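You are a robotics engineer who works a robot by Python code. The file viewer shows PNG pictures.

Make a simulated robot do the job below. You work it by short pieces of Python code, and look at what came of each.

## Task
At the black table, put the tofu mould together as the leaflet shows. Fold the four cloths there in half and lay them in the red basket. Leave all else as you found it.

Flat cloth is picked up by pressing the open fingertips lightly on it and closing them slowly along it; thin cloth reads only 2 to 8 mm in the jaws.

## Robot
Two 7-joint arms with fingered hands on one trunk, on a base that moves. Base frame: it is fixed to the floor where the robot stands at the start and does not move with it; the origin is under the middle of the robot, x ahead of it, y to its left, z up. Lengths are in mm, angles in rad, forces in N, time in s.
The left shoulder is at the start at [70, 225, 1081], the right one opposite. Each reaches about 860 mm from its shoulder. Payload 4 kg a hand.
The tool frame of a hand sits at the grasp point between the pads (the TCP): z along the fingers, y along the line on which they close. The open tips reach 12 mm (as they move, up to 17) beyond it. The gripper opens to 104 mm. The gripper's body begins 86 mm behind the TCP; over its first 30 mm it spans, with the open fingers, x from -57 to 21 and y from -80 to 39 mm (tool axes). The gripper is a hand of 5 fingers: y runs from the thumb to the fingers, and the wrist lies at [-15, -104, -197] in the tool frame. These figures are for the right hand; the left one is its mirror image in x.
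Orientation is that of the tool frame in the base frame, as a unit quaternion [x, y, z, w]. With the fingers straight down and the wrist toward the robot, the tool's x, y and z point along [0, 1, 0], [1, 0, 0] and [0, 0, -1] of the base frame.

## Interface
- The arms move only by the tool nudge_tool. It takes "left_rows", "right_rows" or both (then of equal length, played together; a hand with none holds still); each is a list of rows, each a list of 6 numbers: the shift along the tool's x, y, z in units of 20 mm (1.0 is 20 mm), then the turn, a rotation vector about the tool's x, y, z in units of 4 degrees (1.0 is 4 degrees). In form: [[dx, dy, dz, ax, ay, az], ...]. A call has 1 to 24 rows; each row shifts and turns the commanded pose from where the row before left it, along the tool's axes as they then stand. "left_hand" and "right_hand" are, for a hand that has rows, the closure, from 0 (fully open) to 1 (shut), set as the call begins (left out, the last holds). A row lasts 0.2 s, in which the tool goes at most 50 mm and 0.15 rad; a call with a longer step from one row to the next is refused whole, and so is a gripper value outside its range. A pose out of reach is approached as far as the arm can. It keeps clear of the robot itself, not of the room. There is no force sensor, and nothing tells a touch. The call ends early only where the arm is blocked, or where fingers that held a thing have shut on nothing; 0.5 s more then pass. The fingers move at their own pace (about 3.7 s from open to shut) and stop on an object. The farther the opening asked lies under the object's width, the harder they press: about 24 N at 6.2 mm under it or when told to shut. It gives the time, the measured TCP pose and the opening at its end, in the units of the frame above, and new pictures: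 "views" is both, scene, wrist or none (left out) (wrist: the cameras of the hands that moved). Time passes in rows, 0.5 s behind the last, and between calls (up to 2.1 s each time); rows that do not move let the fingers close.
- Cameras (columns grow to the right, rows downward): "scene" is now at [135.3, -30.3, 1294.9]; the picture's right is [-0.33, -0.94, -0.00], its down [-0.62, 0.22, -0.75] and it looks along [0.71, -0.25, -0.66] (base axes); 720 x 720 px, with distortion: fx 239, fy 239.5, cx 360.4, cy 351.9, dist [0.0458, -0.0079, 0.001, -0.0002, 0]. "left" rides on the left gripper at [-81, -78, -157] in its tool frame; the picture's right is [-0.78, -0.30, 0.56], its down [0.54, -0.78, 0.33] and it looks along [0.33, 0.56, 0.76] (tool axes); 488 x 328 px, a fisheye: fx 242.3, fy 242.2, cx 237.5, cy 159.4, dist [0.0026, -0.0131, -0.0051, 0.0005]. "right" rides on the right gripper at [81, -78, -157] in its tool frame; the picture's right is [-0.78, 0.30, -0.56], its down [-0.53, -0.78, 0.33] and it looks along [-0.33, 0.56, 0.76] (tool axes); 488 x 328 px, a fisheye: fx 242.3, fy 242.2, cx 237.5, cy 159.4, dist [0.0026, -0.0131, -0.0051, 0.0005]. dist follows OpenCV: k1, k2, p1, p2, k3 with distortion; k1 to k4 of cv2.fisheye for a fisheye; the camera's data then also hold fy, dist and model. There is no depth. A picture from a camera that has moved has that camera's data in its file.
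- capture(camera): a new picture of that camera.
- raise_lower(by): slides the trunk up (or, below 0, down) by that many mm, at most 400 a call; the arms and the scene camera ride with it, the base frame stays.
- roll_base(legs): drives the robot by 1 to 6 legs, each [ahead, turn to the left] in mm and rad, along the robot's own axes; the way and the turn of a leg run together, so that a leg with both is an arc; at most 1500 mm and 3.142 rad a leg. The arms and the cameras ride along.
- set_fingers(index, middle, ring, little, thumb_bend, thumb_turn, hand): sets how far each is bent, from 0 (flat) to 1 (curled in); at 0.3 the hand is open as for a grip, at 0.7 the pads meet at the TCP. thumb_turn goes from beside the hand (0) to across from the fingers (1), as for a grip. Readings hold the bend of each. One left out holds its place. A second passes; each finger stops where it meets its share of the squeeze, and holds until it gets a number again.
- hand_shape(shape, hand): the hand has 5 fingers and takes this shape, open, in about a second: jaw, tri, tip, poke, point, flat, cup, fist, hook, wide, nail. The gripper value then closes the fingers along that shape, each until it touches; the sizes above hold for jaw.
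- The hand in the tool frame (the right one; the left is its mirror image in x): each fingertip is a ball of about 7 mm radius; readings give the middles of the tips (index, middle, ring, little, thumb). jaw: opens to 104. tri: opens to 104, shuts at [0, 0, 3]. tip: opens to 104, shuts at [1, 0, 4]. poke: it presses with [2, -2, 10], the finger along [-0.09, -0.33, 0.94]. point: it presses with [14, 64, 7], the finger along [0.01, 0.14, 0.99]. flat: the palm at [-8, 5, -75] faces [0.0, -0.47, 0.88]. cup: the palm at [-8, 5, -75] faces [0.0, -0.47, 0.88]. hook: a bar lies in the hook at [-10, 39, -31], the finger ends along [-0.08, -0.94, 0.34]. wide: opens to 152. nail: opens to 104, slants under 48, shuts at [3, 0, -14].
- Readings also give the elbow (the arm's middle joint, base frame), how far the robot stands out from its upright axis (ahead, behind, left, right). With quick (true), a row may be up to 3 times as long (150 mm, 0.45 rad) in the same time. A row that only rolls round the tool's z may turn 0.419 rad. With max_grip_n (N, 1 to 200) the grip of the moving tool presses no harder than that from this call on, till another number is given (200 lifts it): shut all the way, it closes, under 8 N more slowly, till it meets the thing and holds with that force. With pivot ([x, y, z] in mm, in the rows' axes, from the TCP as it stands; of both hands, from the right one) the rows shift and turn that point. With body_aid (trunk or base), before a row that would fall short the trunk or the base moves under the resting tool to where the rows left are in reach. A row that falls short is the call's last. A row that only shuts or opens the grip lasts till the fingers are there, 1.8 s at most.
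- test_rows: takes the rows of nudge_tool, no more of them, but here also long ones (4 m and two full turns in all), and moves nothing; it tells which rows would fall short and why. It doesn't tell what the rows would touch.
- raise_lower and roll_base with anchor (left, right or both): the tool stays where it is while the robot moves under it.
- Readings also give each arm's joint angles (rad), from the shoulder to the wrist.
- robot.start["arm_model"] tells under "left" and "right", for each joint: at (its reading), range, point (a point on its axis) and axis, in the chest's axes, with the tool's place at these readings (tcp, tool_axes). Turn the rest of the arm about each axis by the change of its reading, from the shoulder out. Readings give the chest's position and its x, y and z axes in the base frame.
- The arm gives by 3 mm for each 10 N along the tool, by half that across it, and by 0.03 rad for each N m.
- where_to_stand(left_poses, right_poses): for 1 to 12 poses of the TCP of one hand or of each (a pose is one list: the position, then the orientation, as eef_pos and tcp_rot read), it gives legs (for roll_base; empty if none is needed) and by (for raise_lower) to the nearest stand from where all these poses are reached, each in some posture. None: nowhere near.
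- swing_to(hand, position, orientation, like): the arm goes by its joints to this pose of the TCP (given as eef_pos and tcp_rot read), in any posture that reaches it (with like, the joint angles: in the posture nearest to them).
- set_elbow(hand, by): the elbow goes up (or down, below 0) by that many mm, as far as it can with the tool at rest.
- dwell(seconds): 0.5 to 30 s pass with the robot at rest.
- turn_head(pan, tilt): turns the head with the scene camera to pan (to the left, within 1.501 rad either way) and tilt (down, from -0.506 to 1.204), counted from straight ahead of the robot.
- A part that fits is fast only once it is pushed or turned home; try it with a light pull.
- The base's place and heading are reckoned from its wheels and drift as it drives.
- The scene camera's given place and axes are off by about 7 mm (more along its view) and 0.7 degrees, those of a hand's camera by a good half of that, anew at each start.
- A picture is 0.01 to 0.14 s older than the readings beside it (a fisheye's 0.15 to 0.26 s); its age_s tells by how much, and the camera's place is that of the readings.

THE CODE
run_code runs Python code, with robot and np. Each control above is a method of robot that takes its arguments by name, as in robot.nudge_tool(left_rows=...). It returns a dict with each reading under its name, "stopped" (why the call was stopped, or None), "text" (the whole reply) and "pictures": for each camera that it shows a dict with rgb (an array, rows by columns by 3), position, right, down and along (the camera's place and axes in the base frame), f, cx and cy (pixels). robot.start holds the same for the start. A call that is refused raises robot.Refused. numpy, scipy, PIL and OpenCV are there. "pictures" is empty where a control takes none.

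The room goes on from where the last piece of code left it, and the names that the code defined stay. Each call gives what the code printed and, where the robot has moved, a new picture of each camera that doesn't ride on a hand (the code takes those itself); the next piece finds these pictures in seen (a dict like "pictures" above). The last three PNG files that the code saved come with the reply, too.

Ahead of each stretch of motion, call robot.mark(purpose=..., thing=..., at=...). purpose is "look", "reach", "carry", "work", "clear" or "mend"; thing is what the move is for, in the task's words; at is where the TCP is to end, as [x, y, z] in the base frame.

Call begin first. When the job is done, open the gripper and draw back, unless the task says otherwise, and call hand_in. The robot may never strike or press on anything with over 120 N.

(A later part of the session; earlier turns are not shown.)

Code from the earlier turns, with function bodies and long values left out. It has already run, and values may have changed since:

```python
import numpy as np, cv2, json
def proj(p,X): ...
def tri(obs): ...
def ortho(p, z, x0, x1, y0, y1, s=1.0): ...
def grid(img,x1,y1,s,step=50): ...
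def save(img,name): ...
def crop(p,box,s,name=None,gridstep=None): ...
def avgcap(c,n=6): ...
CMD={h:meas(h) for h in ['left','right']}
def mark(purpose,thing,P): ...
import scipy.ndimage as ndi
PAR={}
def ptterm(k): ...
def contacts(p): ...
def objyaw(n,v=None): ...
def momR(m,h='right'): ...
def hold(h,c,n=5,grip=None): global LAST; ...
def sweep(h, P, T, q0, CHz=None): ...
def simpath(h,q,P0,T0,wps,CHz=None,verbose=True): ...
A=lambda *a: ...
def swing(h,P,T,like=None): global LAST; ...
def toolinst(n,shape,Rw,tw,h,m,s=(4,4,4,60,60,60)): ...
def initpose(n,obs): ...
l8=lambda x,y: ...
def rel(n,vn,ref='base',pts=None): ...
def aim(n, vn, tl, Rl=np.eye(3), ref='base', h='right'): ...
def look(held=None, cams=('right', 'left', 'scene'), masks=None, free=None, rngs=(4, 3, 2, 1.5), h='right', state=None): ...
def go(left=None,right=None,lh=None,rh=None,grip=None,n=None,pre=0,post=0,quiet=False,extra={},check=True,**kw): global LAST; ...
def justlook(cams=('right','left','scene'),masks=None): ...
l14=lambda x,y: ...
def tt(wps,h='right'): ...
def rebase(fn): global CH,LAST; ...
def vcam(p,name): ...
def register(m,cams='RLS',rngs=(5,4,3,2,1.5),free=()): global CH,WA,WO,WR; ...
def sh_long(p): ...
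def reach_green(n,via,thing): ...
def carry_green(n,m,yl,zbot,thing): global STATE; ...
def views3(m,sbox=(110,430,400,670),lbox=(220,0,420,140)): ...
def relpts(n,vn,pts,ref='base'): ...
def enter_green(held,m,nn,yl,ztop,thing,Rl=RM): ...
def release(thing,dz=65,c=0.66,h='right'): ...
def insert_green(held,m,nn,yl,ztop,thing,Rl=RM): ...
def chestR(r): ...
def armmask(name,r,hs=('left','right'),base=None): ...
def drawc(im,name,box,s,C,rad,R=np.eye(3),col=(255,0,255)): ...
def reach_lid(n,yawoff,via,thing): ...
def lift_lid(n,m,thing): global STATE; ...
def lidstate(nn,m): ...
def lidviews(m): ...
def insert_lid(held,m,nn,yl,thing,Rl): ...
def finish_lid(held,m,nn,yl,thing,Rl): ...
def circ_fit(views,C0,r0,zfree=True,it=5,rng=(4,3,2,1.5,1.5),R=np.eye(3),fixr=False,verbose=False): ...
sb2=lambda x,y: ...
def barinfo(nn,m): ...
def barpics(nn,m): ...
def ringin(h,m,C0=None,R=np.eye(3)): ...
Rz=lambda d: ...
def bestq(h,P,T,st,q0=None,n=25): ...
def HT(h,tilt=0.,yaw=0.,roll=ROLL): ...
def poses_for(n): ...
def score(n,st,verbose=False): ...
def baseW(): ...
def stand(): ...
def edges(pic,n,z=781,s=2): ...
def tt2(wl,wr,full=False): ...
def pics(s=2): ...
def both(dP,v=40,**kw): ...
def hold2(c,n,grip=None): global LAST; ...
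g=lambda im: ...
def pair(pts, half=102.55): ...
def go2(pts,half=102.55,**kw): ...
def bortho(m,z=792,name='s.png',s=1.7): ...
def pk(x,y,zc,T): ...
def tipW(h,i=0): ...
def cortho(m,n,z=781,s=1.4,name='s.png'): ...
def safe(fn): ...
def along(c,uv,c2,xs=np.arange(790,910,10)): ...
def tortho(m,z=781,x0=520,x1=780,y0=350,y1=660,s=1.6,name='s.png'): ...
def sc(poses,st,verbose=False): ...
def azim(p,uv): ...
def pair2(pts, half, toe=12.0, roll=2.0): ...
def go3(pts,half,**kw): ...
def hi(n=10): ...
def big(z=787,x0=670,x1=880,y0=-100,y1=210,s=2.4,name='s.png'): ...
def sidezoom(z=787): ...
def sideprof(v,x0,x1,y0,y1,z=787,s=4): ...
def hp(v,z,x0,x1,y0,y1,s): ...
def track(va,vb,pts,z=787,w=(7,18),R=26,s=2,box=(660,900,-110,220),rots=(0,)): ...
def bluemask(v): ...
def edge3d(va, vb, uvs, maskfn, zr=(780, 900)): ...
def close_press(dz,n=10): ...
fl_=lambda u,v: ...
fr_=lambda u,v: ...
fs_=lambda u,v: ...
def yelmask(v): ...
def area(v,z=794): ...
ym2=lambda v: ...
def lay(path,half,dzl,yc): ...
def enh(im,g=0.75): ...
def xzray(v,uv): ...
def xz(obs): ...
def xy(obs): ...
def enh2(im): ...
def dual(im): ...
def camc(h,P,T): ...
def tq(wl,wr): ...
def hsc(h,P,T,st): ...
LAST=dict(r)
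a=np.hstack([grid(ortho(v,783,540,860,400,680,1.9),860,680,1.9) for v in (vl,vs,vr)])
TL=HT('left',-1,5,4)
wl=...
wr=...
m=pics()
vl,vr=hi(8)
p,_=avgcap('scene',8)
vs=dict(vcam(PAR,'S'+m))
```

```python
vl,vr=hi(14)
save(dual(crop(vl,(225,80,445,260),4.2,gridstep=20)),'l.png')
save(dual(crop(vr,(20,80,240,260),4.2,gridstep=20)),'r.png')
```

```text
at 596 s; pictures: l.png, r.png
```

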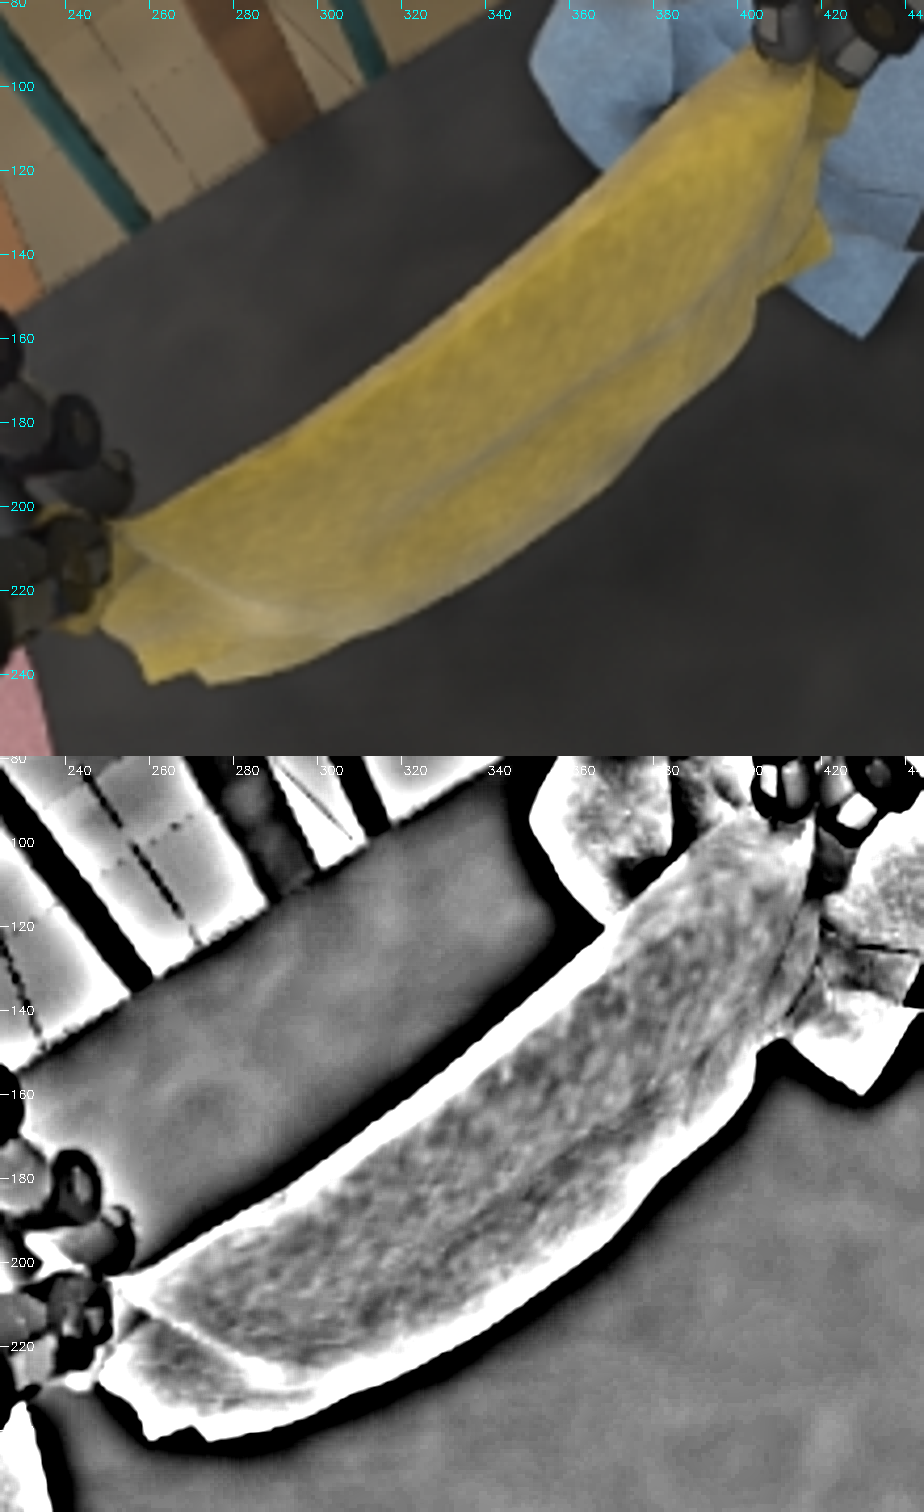

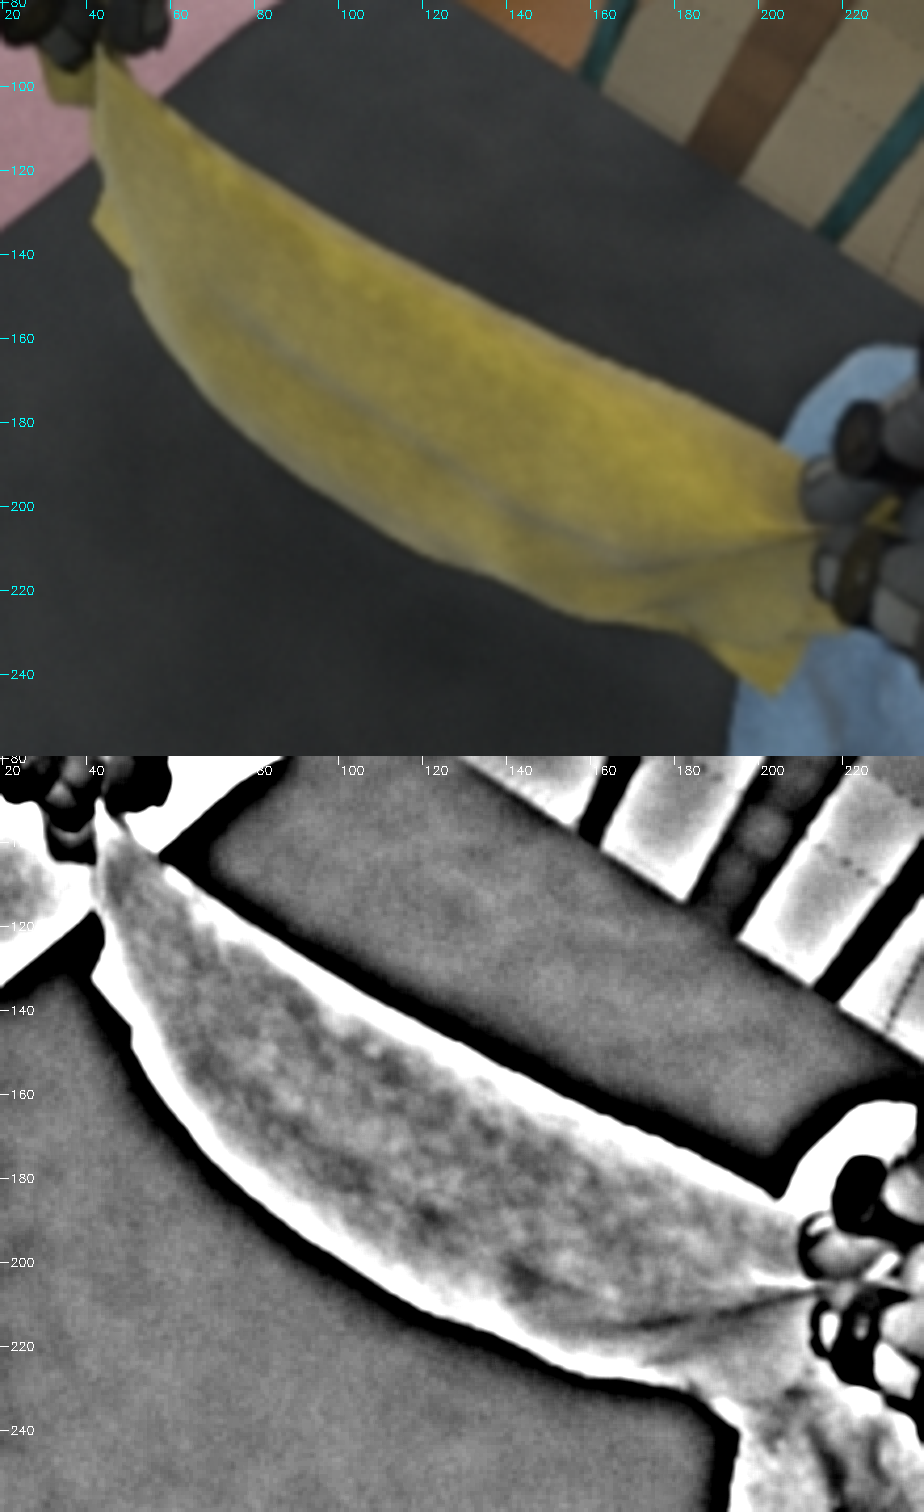

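```python
print('A',tri([(vl,(260,242)),(vr,(41,132)),(vs,(303.5,381))]))
print('B',tri([(vl,(274,242.5)),(vr,(51,148)),(vs,(308.5,386.5))]))
print('B2',tri([(vl,(274,242.5)),(vr,(51,148))]))
print('C',tri([(vl,(422,140)),(vr,(204,245)),(vs,(387,386))]))
print('C2',tri([(vl,(422,140)),(vr,(204,245))]))
print('D',tri([(vl,(425,111)),(vs,(387.5,368))]))
print('E',tri([(vl,(239,228)),(vr,(31,103))]))
# lower outline: scene rays against the wrist outlines
def ymask(v):
    im=v['rgb'].astype(float); return ndi.gaussian_filter((im[...,0]+im[...,1])/2-im[...,2],0.6)-35
for u,vv in [(315,389),(330,389),(343,390.5),(358,387.5),(375,386)]:
    print(u,edge3d(vs,vl,[(u,vv)],ymask,(780,960)),edge3d(vs,vr,[(u,vv)],ymask,(780,960)))
```

```text
A (array([711.6, 645.7, 834. ]), [array([-0.,  0.]), array([-0. ,  0.3]), array([-0. , -0.1])])
B (array([720.5, 640.7, 791.5]), [array([ 0.1, -0.1]), array([-0. ,  0.9]), array([-0.2, -0.3])])
B2 (array([720.1, 640.4, 793.6]), [array([-0.2, -0.4]), array([-0.2,  0.4])])
C (array([715.7, 396.2, 815.3]), [array([ 0. , -0.3]), array([-1.3,  0.2]), array([ 0.4, -0.3])])
C2 (array([718.7, 393.1, 809.4]), [array([-0.3, -0.4]), array([-0.2,  0.4])])
D (array([716.2, 403.2, 888.5]), [array([-2.8, -7.7]), array([-0.8,  3.1])])
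E (array([699.5, 636.2, 905.4]), [array([1.4, 1.9]), array([ 1.1, -2.1])])
315 [[]] [[array([621., 579., 939.])]]
330 [[array([706., 569., 802.])]] [[array([710., 571., 795.])]]
343 [[array([710., 531., 790.])]] [[]]
358 [[array([706., 484., 816.])]] [[array([710., 484., 810.])]]
375 [[array([716., 433., 811.])]] [[array([733., 432., 785.])]]
at 596 s; pictures: none, as the robot has not moved
```

```python
mark('carry','yellow cloth',A(760,500,1025))
wl,wr=pair2([(730,512,990,-22,0,25),(765,500,1025,-36,0,25)],98,3,6)
if tt2(wl,wr): safe(lambda: go(left=wl,right=wr,post=5))
m=pics(); vl,vr=hi(12)
p,_=avgcap('scene',10); vs=dict(vcam(PAR,'S'+m)); vs['rgb']=p['rgb']
save(enh(crop(vs,(280,280,420,390),7,gridstep=20)),'s.png')
save(dual(crop(vl,(215,80,475,328),3.4,gridstep=20)),'l.png')
save(dual(crop(vr,(0,80,260,328),3.4,gridstep=20)),'r.png')
```

```text
6 every row is in reach
t 598.4 stopped None
left P [ 764.8  598.3 1024.7] err [-0.2  0.3 -0.3] rot err(deg,W) [-0.25, 0.03, -0.06] open 0.6 q [1.22, 0.89, -1.54, 2.14, -0.03, -1.07, 1.6] elbow [ 443.  927. 1154.]
right P [ 764.8  402.3 1023.9] err [-0.2  0.3 -1.1] rot err(deg,W) [0.02, 0.45, 0.05] open 0.0 q [1.21, 0.66, -1.55, 2.12, -0.04, -1.36, 1.62] elbow [ 528.   48. 1135.]
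at 599 s; pictures: scene, s.png, l.png, r.png
```

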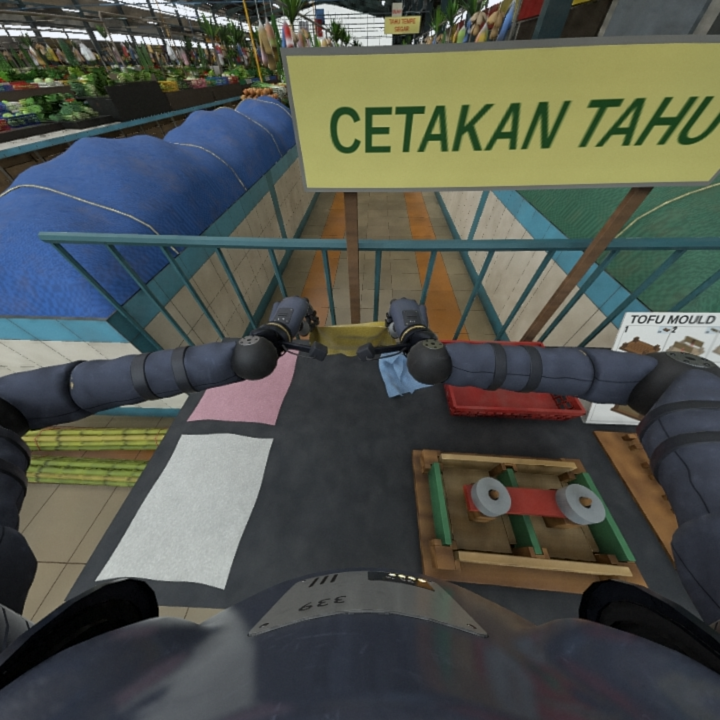

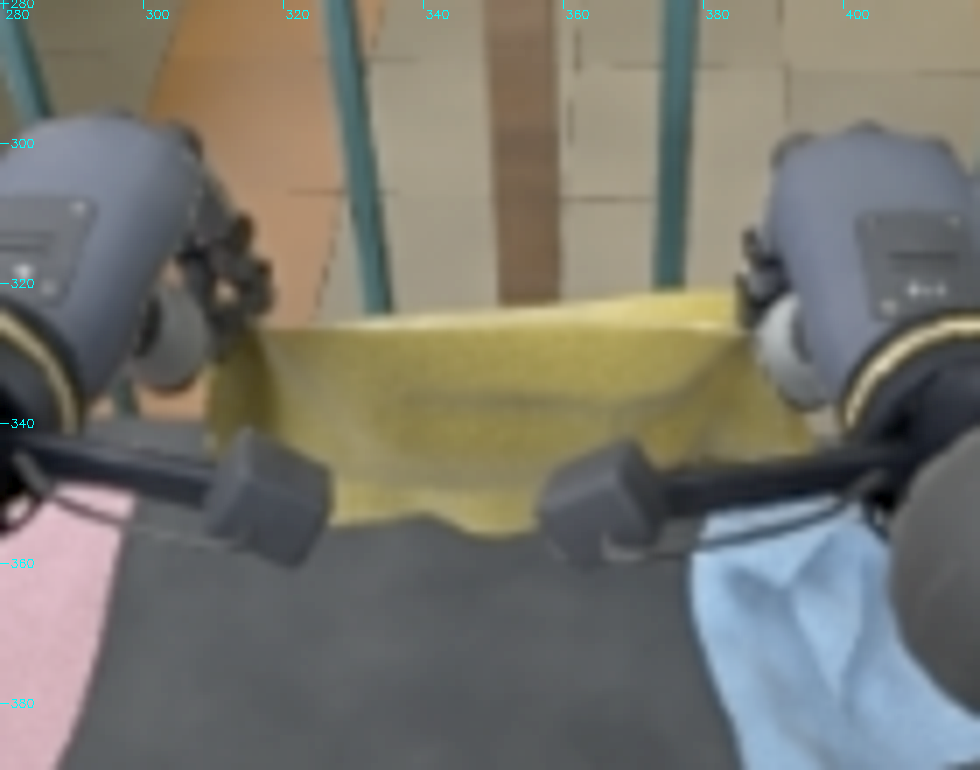

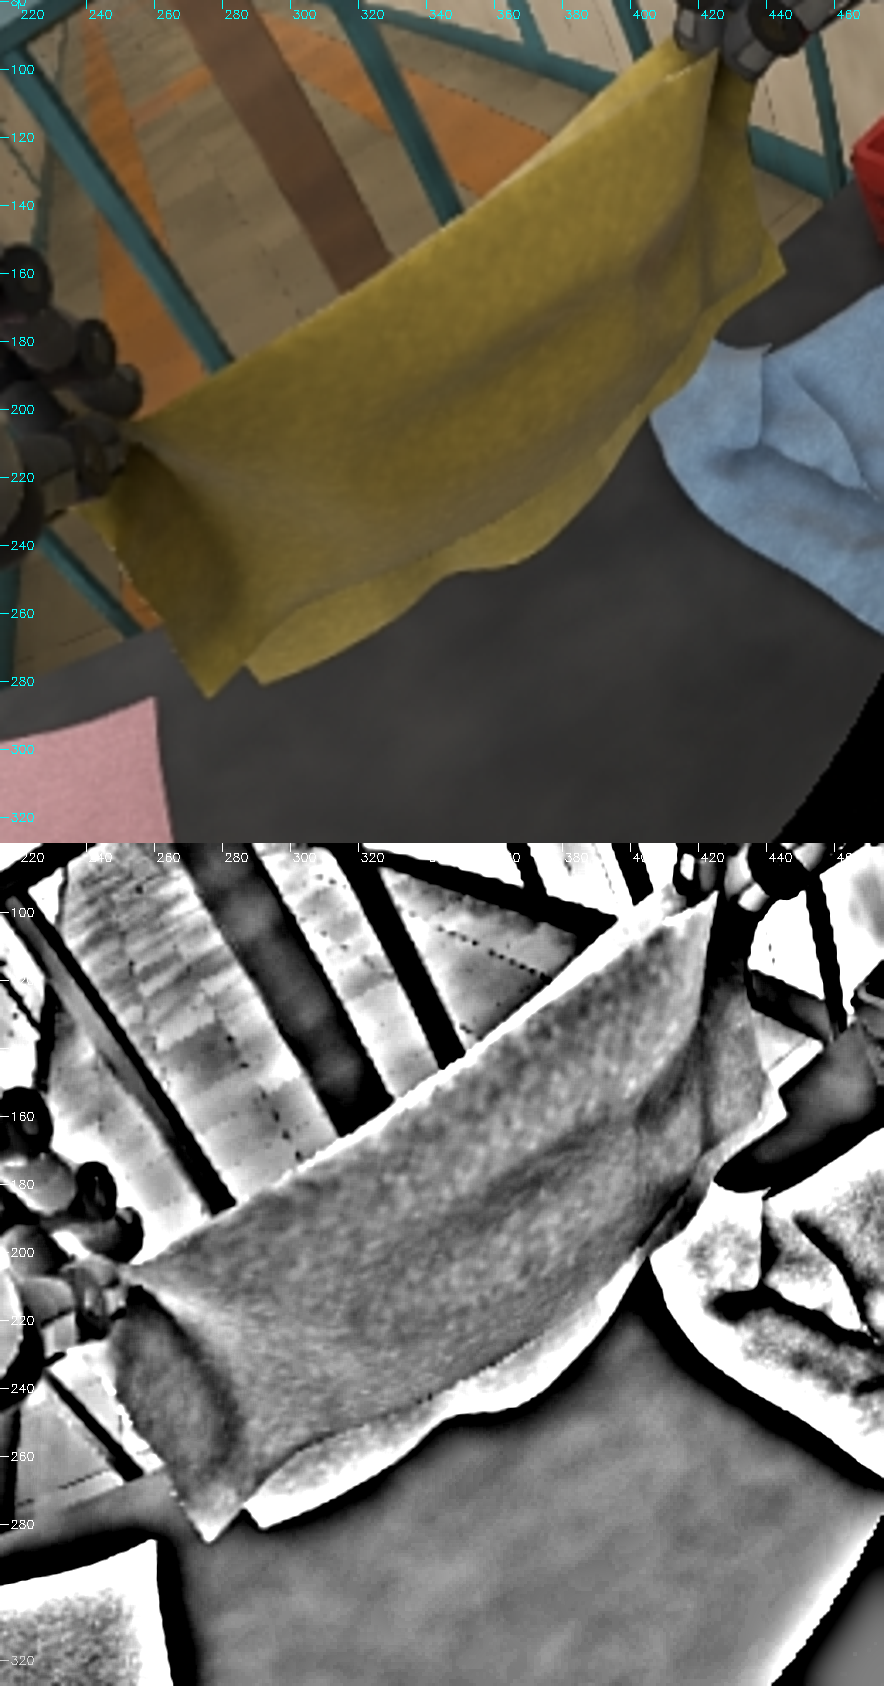

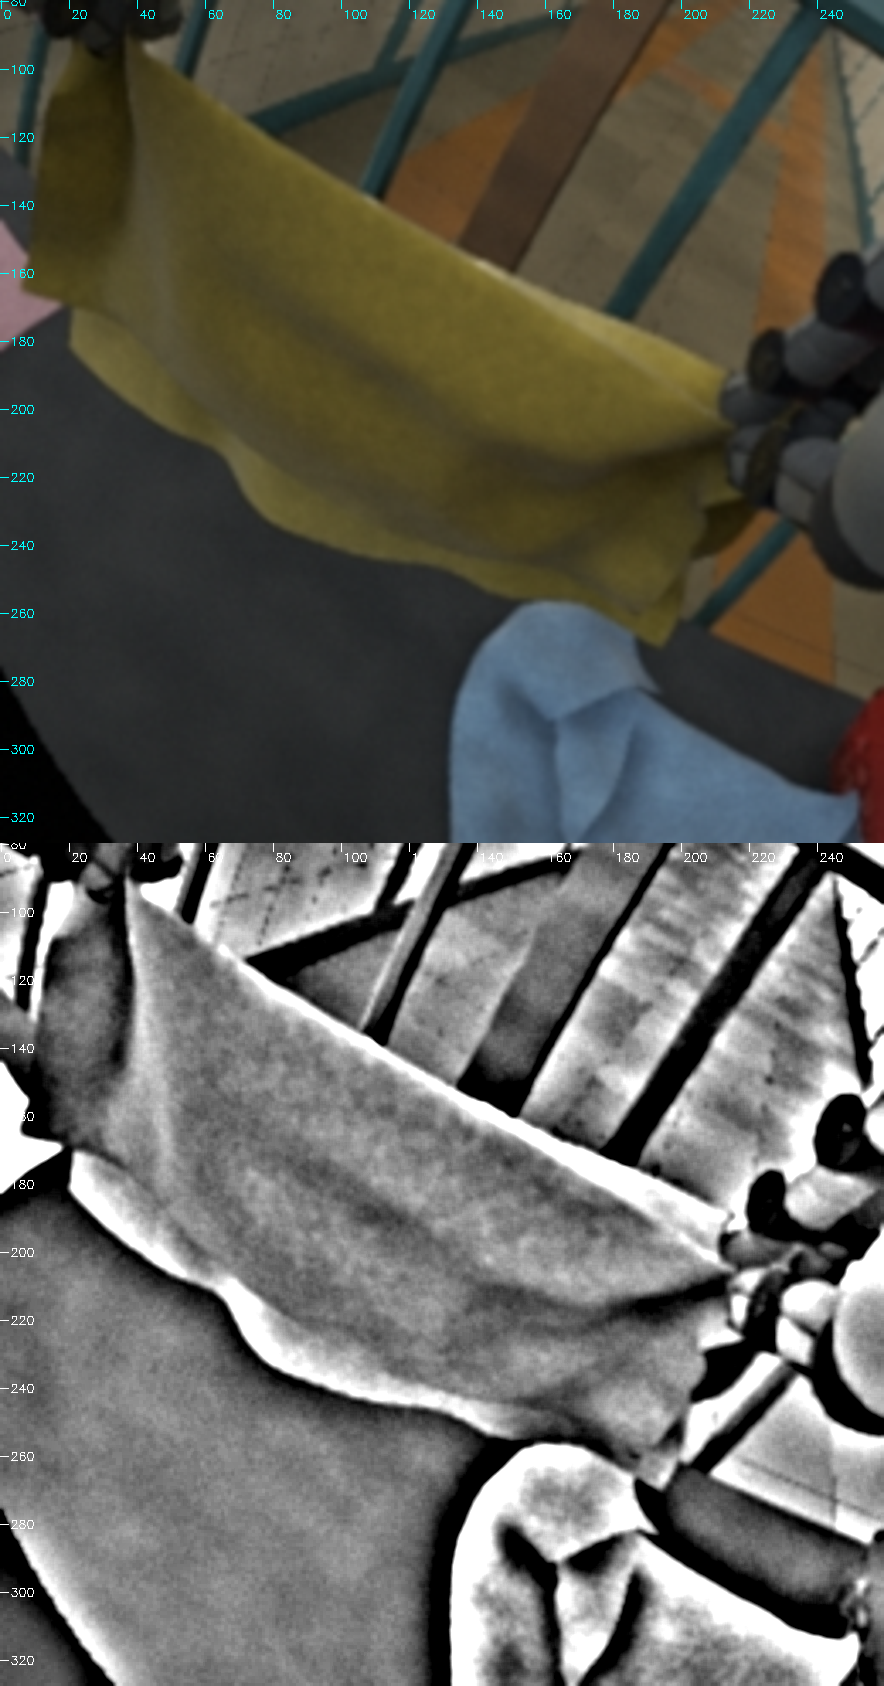

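```python
print('nearL',tri([(vl,(276,284.5)),(vr,(6,164))]))
print('farL',tri([(vl,(291.5,281)),(vr,(20,182))]))
print('farR',tri([(vl,(446,159)),(vr,(194,269))]))
print('nearR',tri([(vl,(438.5,160)),(vr,(189,260))]))
print('foldL',tri([(vl,(237,229)),(vr,(14,106))]))
print('far notch',tri([(vl,(346,248)),(vr,(64,212))]))
# front views on the plane of the cloth
def front(v,x,y0,y1,z0,z1,s):
    ys=np.arange(y1,y0,-1/s); zs=np.arange(z1,z0,-1/s); Z,Y=np.meshgrid(zs,ys,indexing='ij')
    uv=proj(v,np.c_[np.full(Y.size,x),Y.ravel(),Z.ravel()]).reshape(Y.shape+(2,)).astype(np.float32)
    return grid(enh(cv2.remap(v['rgb'],uv[...,0],uv[...,1],cv2.INTER_CUBIC),0.6),z1,y1,s)
save(np.vstack([front(v,770,350,650,840,1050,3) for v in (vl,vr)]),'s.png')
```

```text
nearL (array([762.6, 624.1, 908.8]), [array([-0.3, -0.6]), array([-0.3,  0.6])])
farL (array([787. , 617.8, 871.4]), [array([-0. , -0.1]), array([-0. ,  0.1])])
farR (array([790.9, 376.3, 906.7]), [array([-0.4, -0.5]), array([-0.3,  0.7])])
nearR (array([796.8, 385.7, 909.4]), [array([-0.8, -1.2]), array([-0.6,  1.4])])
foldL (array([755.4, 611.6, 996.9]), [array([4.3, 5.3]), array([ 2.5, -6.2])])
far notch (array([786.2, 539.8, 882.6]), [array([-0.1, -0.2]), array([-0.1,  0.2])])
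at 599 s; pictures: s.png
```

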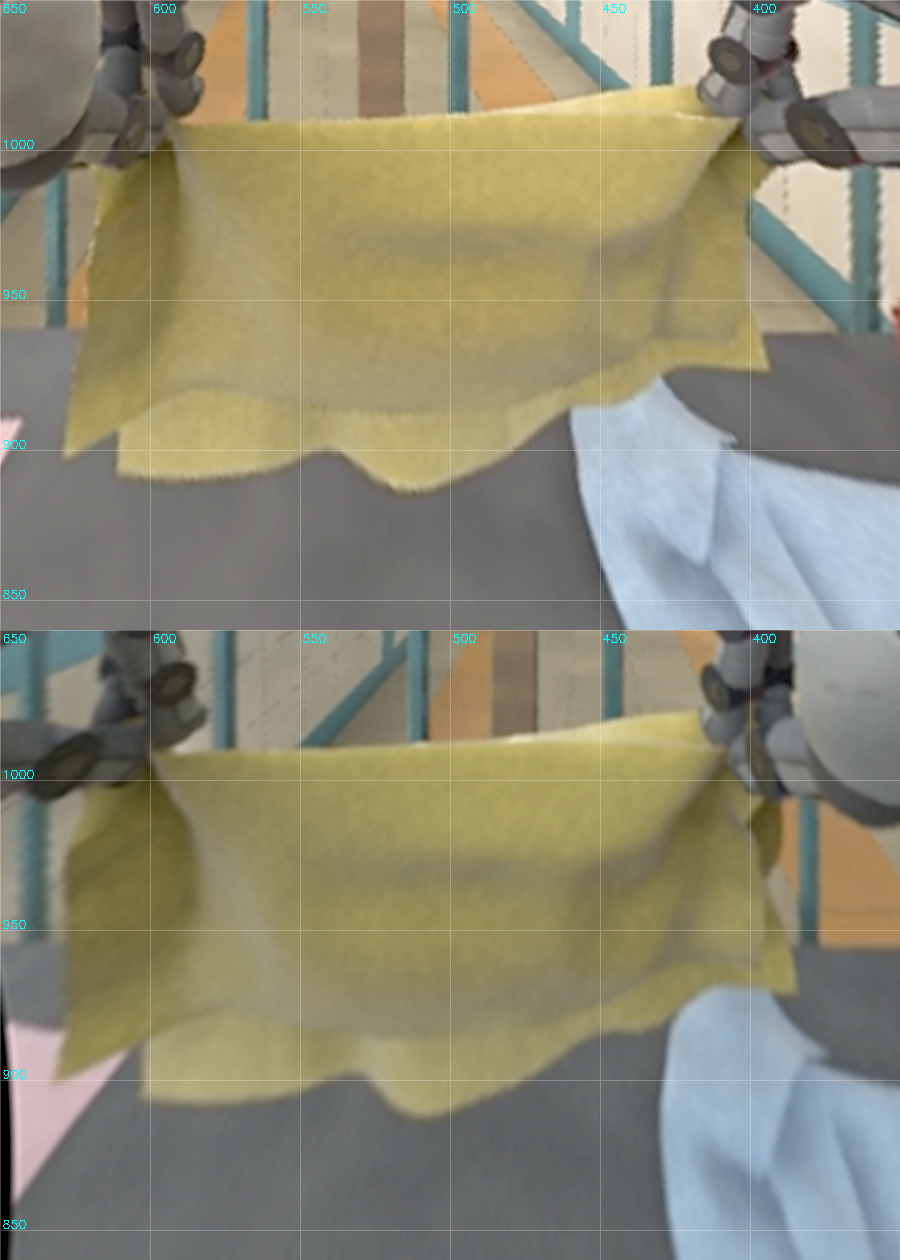

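```python
mark('mend','yellow cloth',A(668,560,798))
path=[(790,548,975,-20,0,28),(783,560,942,-14,0,16),(750,560,905,-10,0,16),(700,560,845,-5,0,20),(672,560,808,-2,0,14),(664,560,799,-1,0,8)]
wl,wr=pair2(path,97,2,6.5)
wl[-1]=(wl[-1][0]+A(0,0,-3),)+wl[-1][1:]
wr[-1]=(wr[-1][0]+A(0,0,4),)+wr[-1][1:]
safe(lambda: go(left=wl,right=wr,post=2))
m=pics(); tortho(m,783,600,850,410,710,1.7)
```

```text
t 603.1 stopped None
left P [664.  656.9 795.6] err [-0.  -0.1 -0.4] rot err(deg,W) [-0.11, -0.2, 0.01] open 0.3 q [1.04, 0.95, -1.74, 1.94, 0.31, -0.84, 1.5] elbow [ 412.  939. 1122.]
right P [663.9 463.5 802. ] err [-0.1  0.5 -1. ] rot err(deg,W) [0.15, 0.01, -0.09] open 0.0 q [0.97, 0.42, -1.65, 1.82, 0.28, -1.3, 1.67] elbow [ 525.  119. 1054.]
at 603 s; pictures: scene, l.png, r.png, s.png
```

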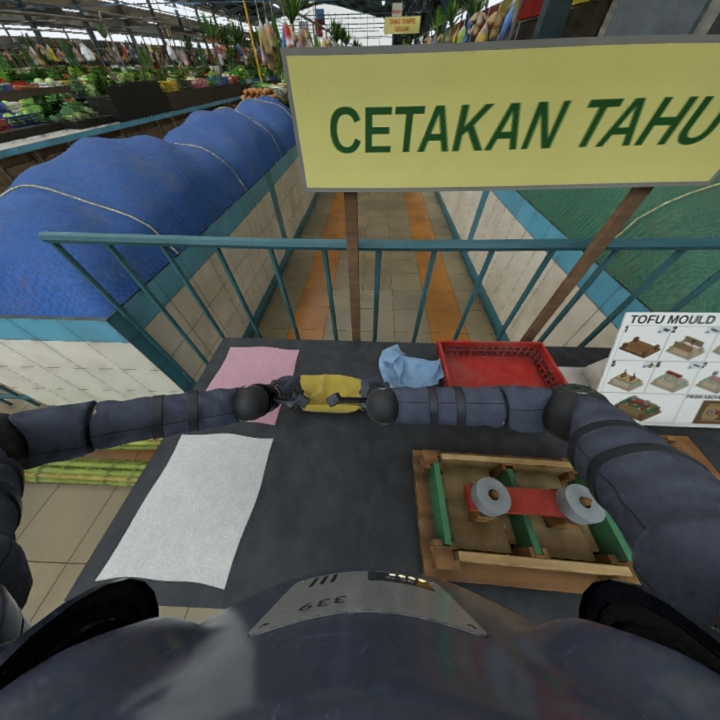

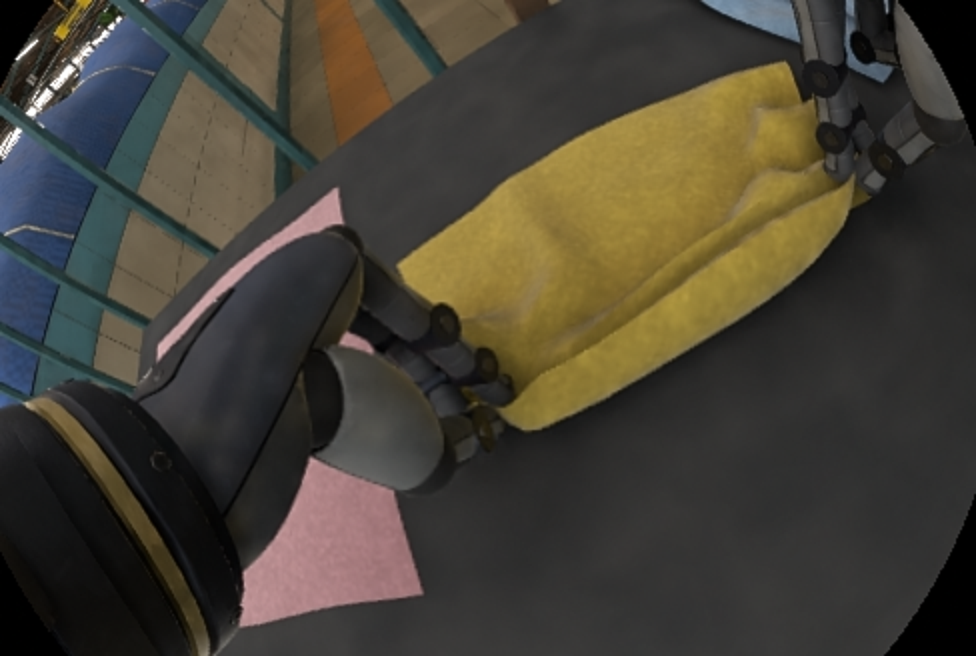

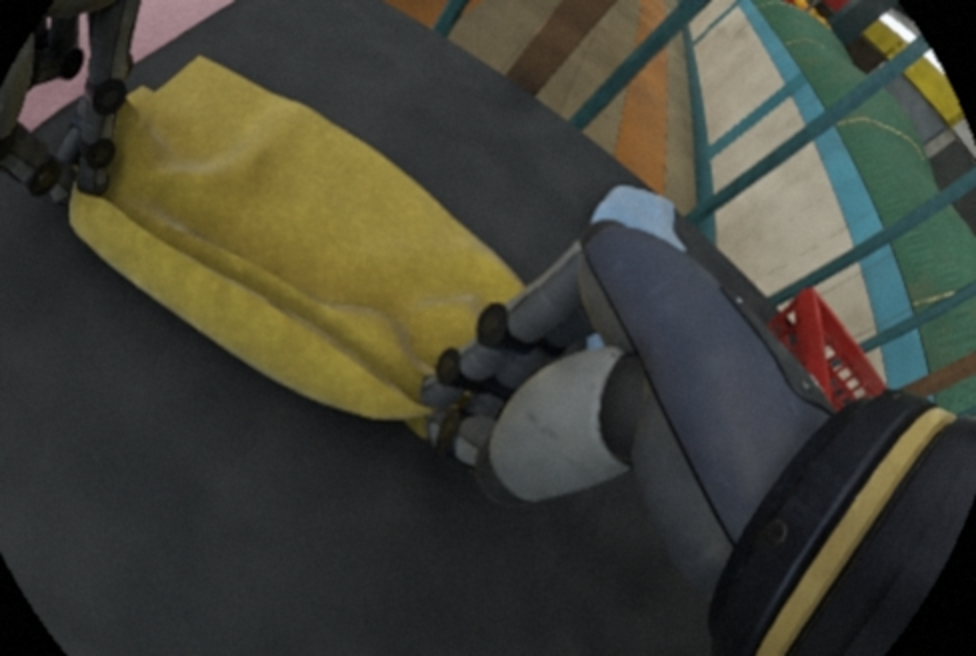

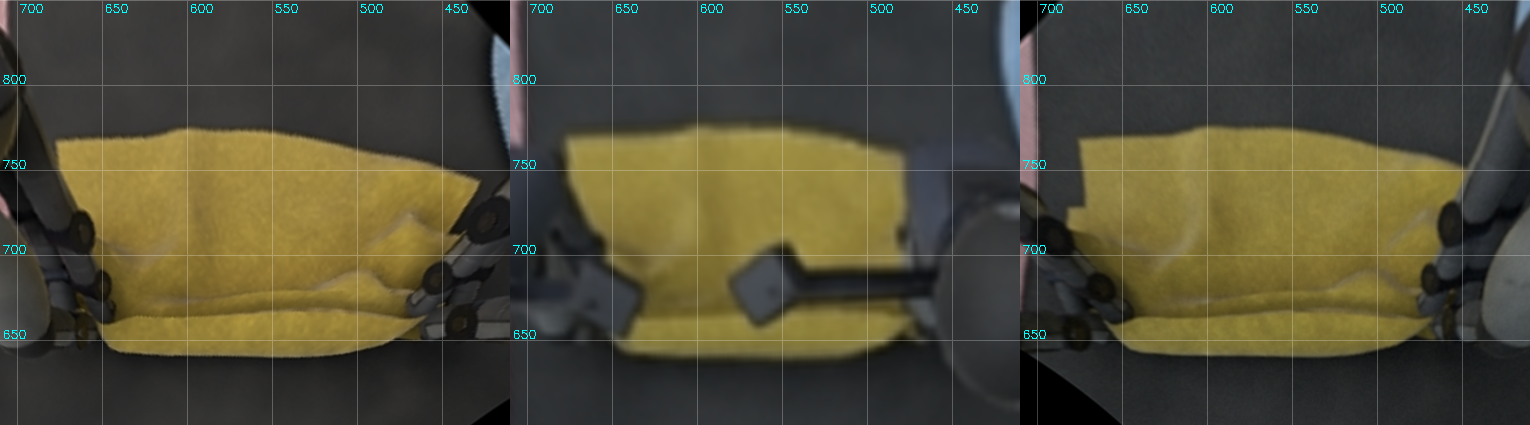

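```python
mark('mend','yellow cloth',A(612,560,798))
wl,wr=pair2([(650,560,806,-1,0,12),(622,560,806,-1,0,12),(612,560,799,-1,0,8)],97,2,6.5)
wl[-1]=(wl[-1][0]+A(0,0,-2),)+wl[-1][1:]
wr[-1]=(wr[-1][0]+A(0,0,4),)+wr[-1][1:]
safe(lambda: go(left=wl,right=wr,post=2))
m=pics(); tortho(m,783,560,810,410,710,1.7)
```

```text
t 604.9 stopped None
left P [612.2 656.6 796.6] err [ 0.2 -0.4 -0.4] rot err(deg,W) [-0.11, -0.2, 0.01] open 0.3 q [0.98, 1.02, -1.76, 2.09, 0.18, -0.92, 1.59] elbow [ 387.  952. 1122.]
right P [611.7 463.3 802.5] err [-0.3  0.3 -0.5] rot err(deg,W) [0.15, 0.01, -0.09] open 0.0 q [0.92, 0.43, -1.69, 1.96, 0.2, -1.42, 1.75] elbow [ 514.  115. 1042.]
at 605 s; pictures: scene, l.png, r.png, s.png
```

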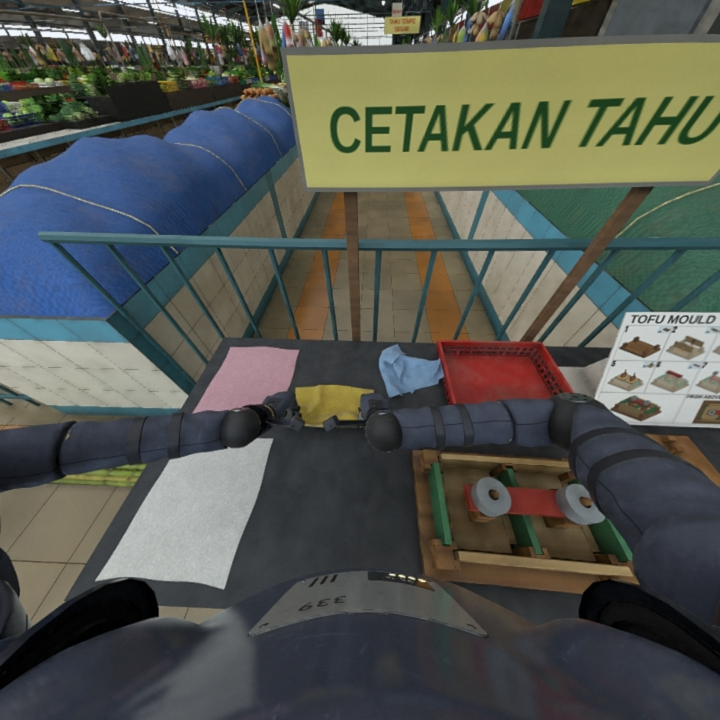

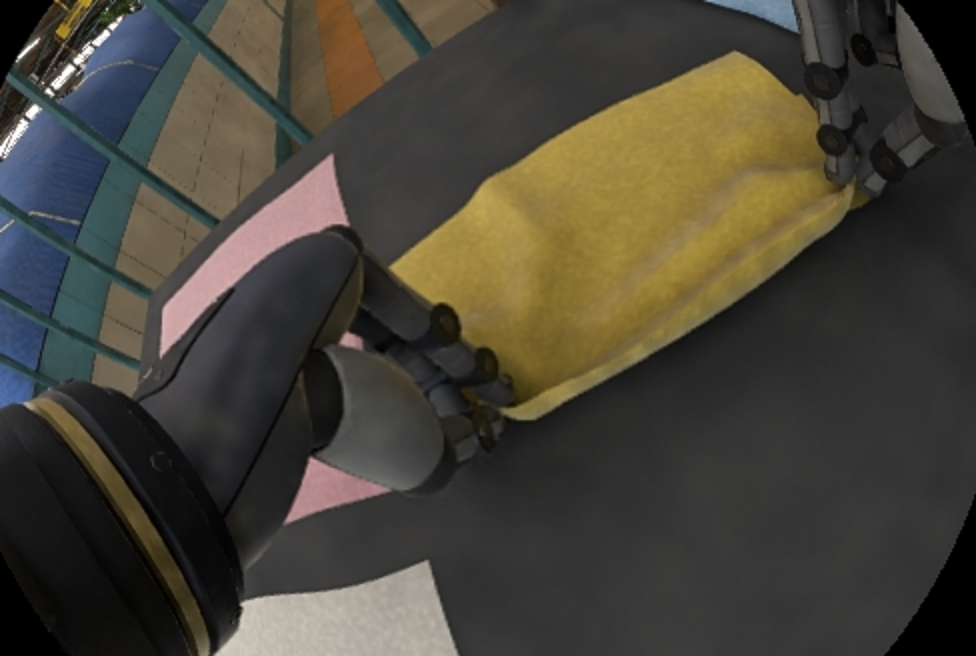

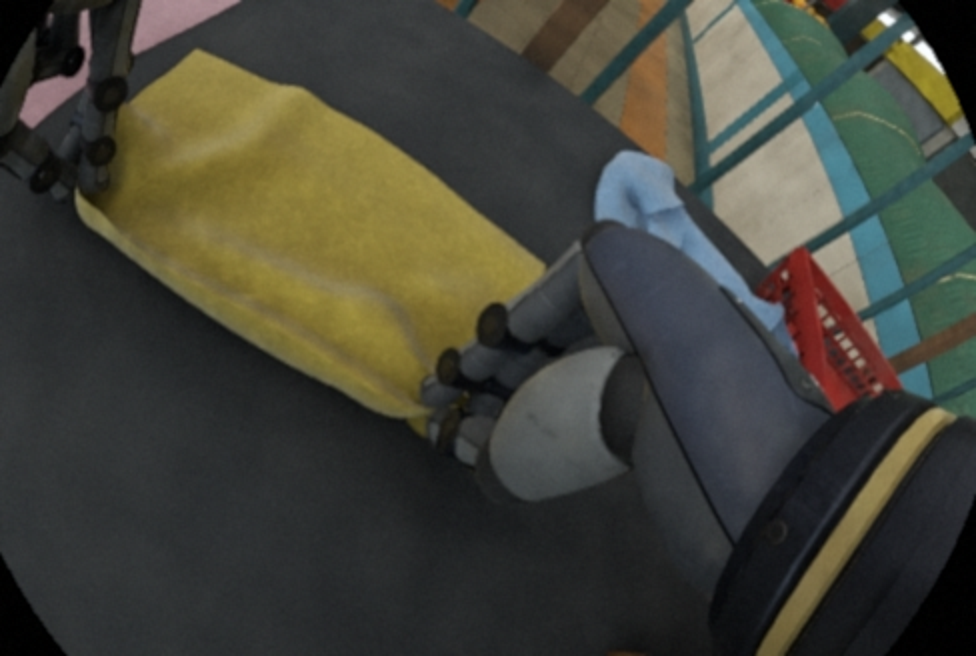

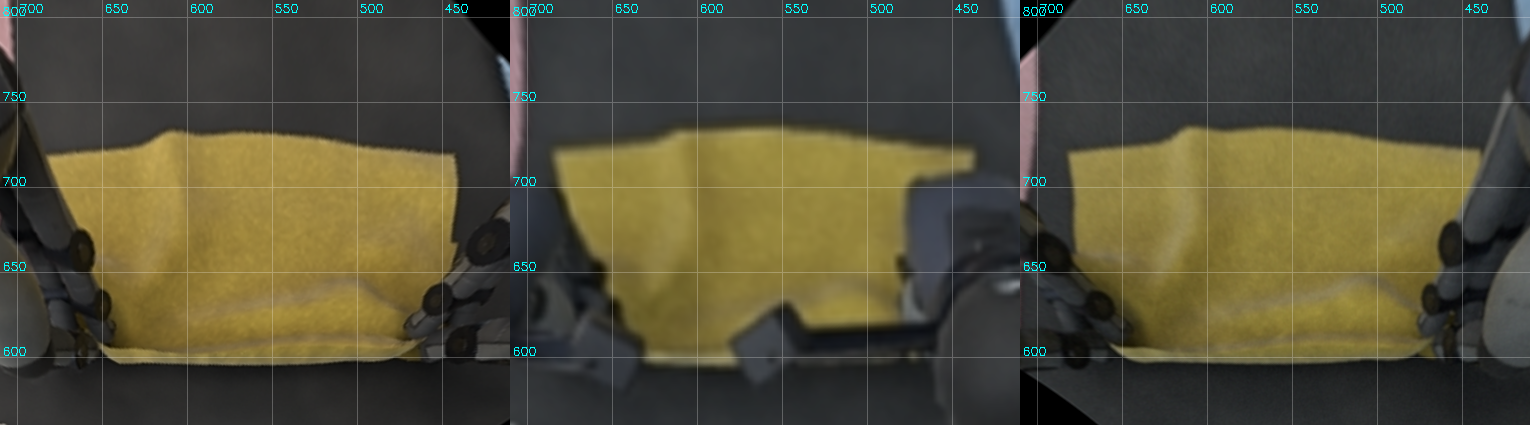

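```python
mark('mend','yellow cloth fold',A(625,657,830))
TL=CMD['left'][1]
safe(lambda: go(left=[(A(613,657,803),TL,4),(A(624,658,835),TL,12)],lh=0.62,pre=3,post=2))
m=pics(); vl,vr=hi(12); 
a=np.hstack([grid(ortho(v,785,560,760,520,720,3.4),760,720,3.4) for v in (vl,vr)])
b=np.hstack([grid(np.repeat(enh2(ortho(v,785,560,760,520,720,3.4))[...,None],3,2),760,720,3.4) for v in (vl,vr)])
save(np.vstack([a,b]),'s.png')
```

```text
t 608.1 stopped None
left P [624.  657.8 835.1] err [ 0.  -0.2  0.1] rot err(deg,W) [-0.11, -0.2, 0.01] open 40.3 q [1.06, 1.06, -1.73, 2.15, 0.31, -0.95, 1.51] elbow [ 388.  958. 1140.]
at 608 s; pictures: scene, l.png, r.png, s.png
```

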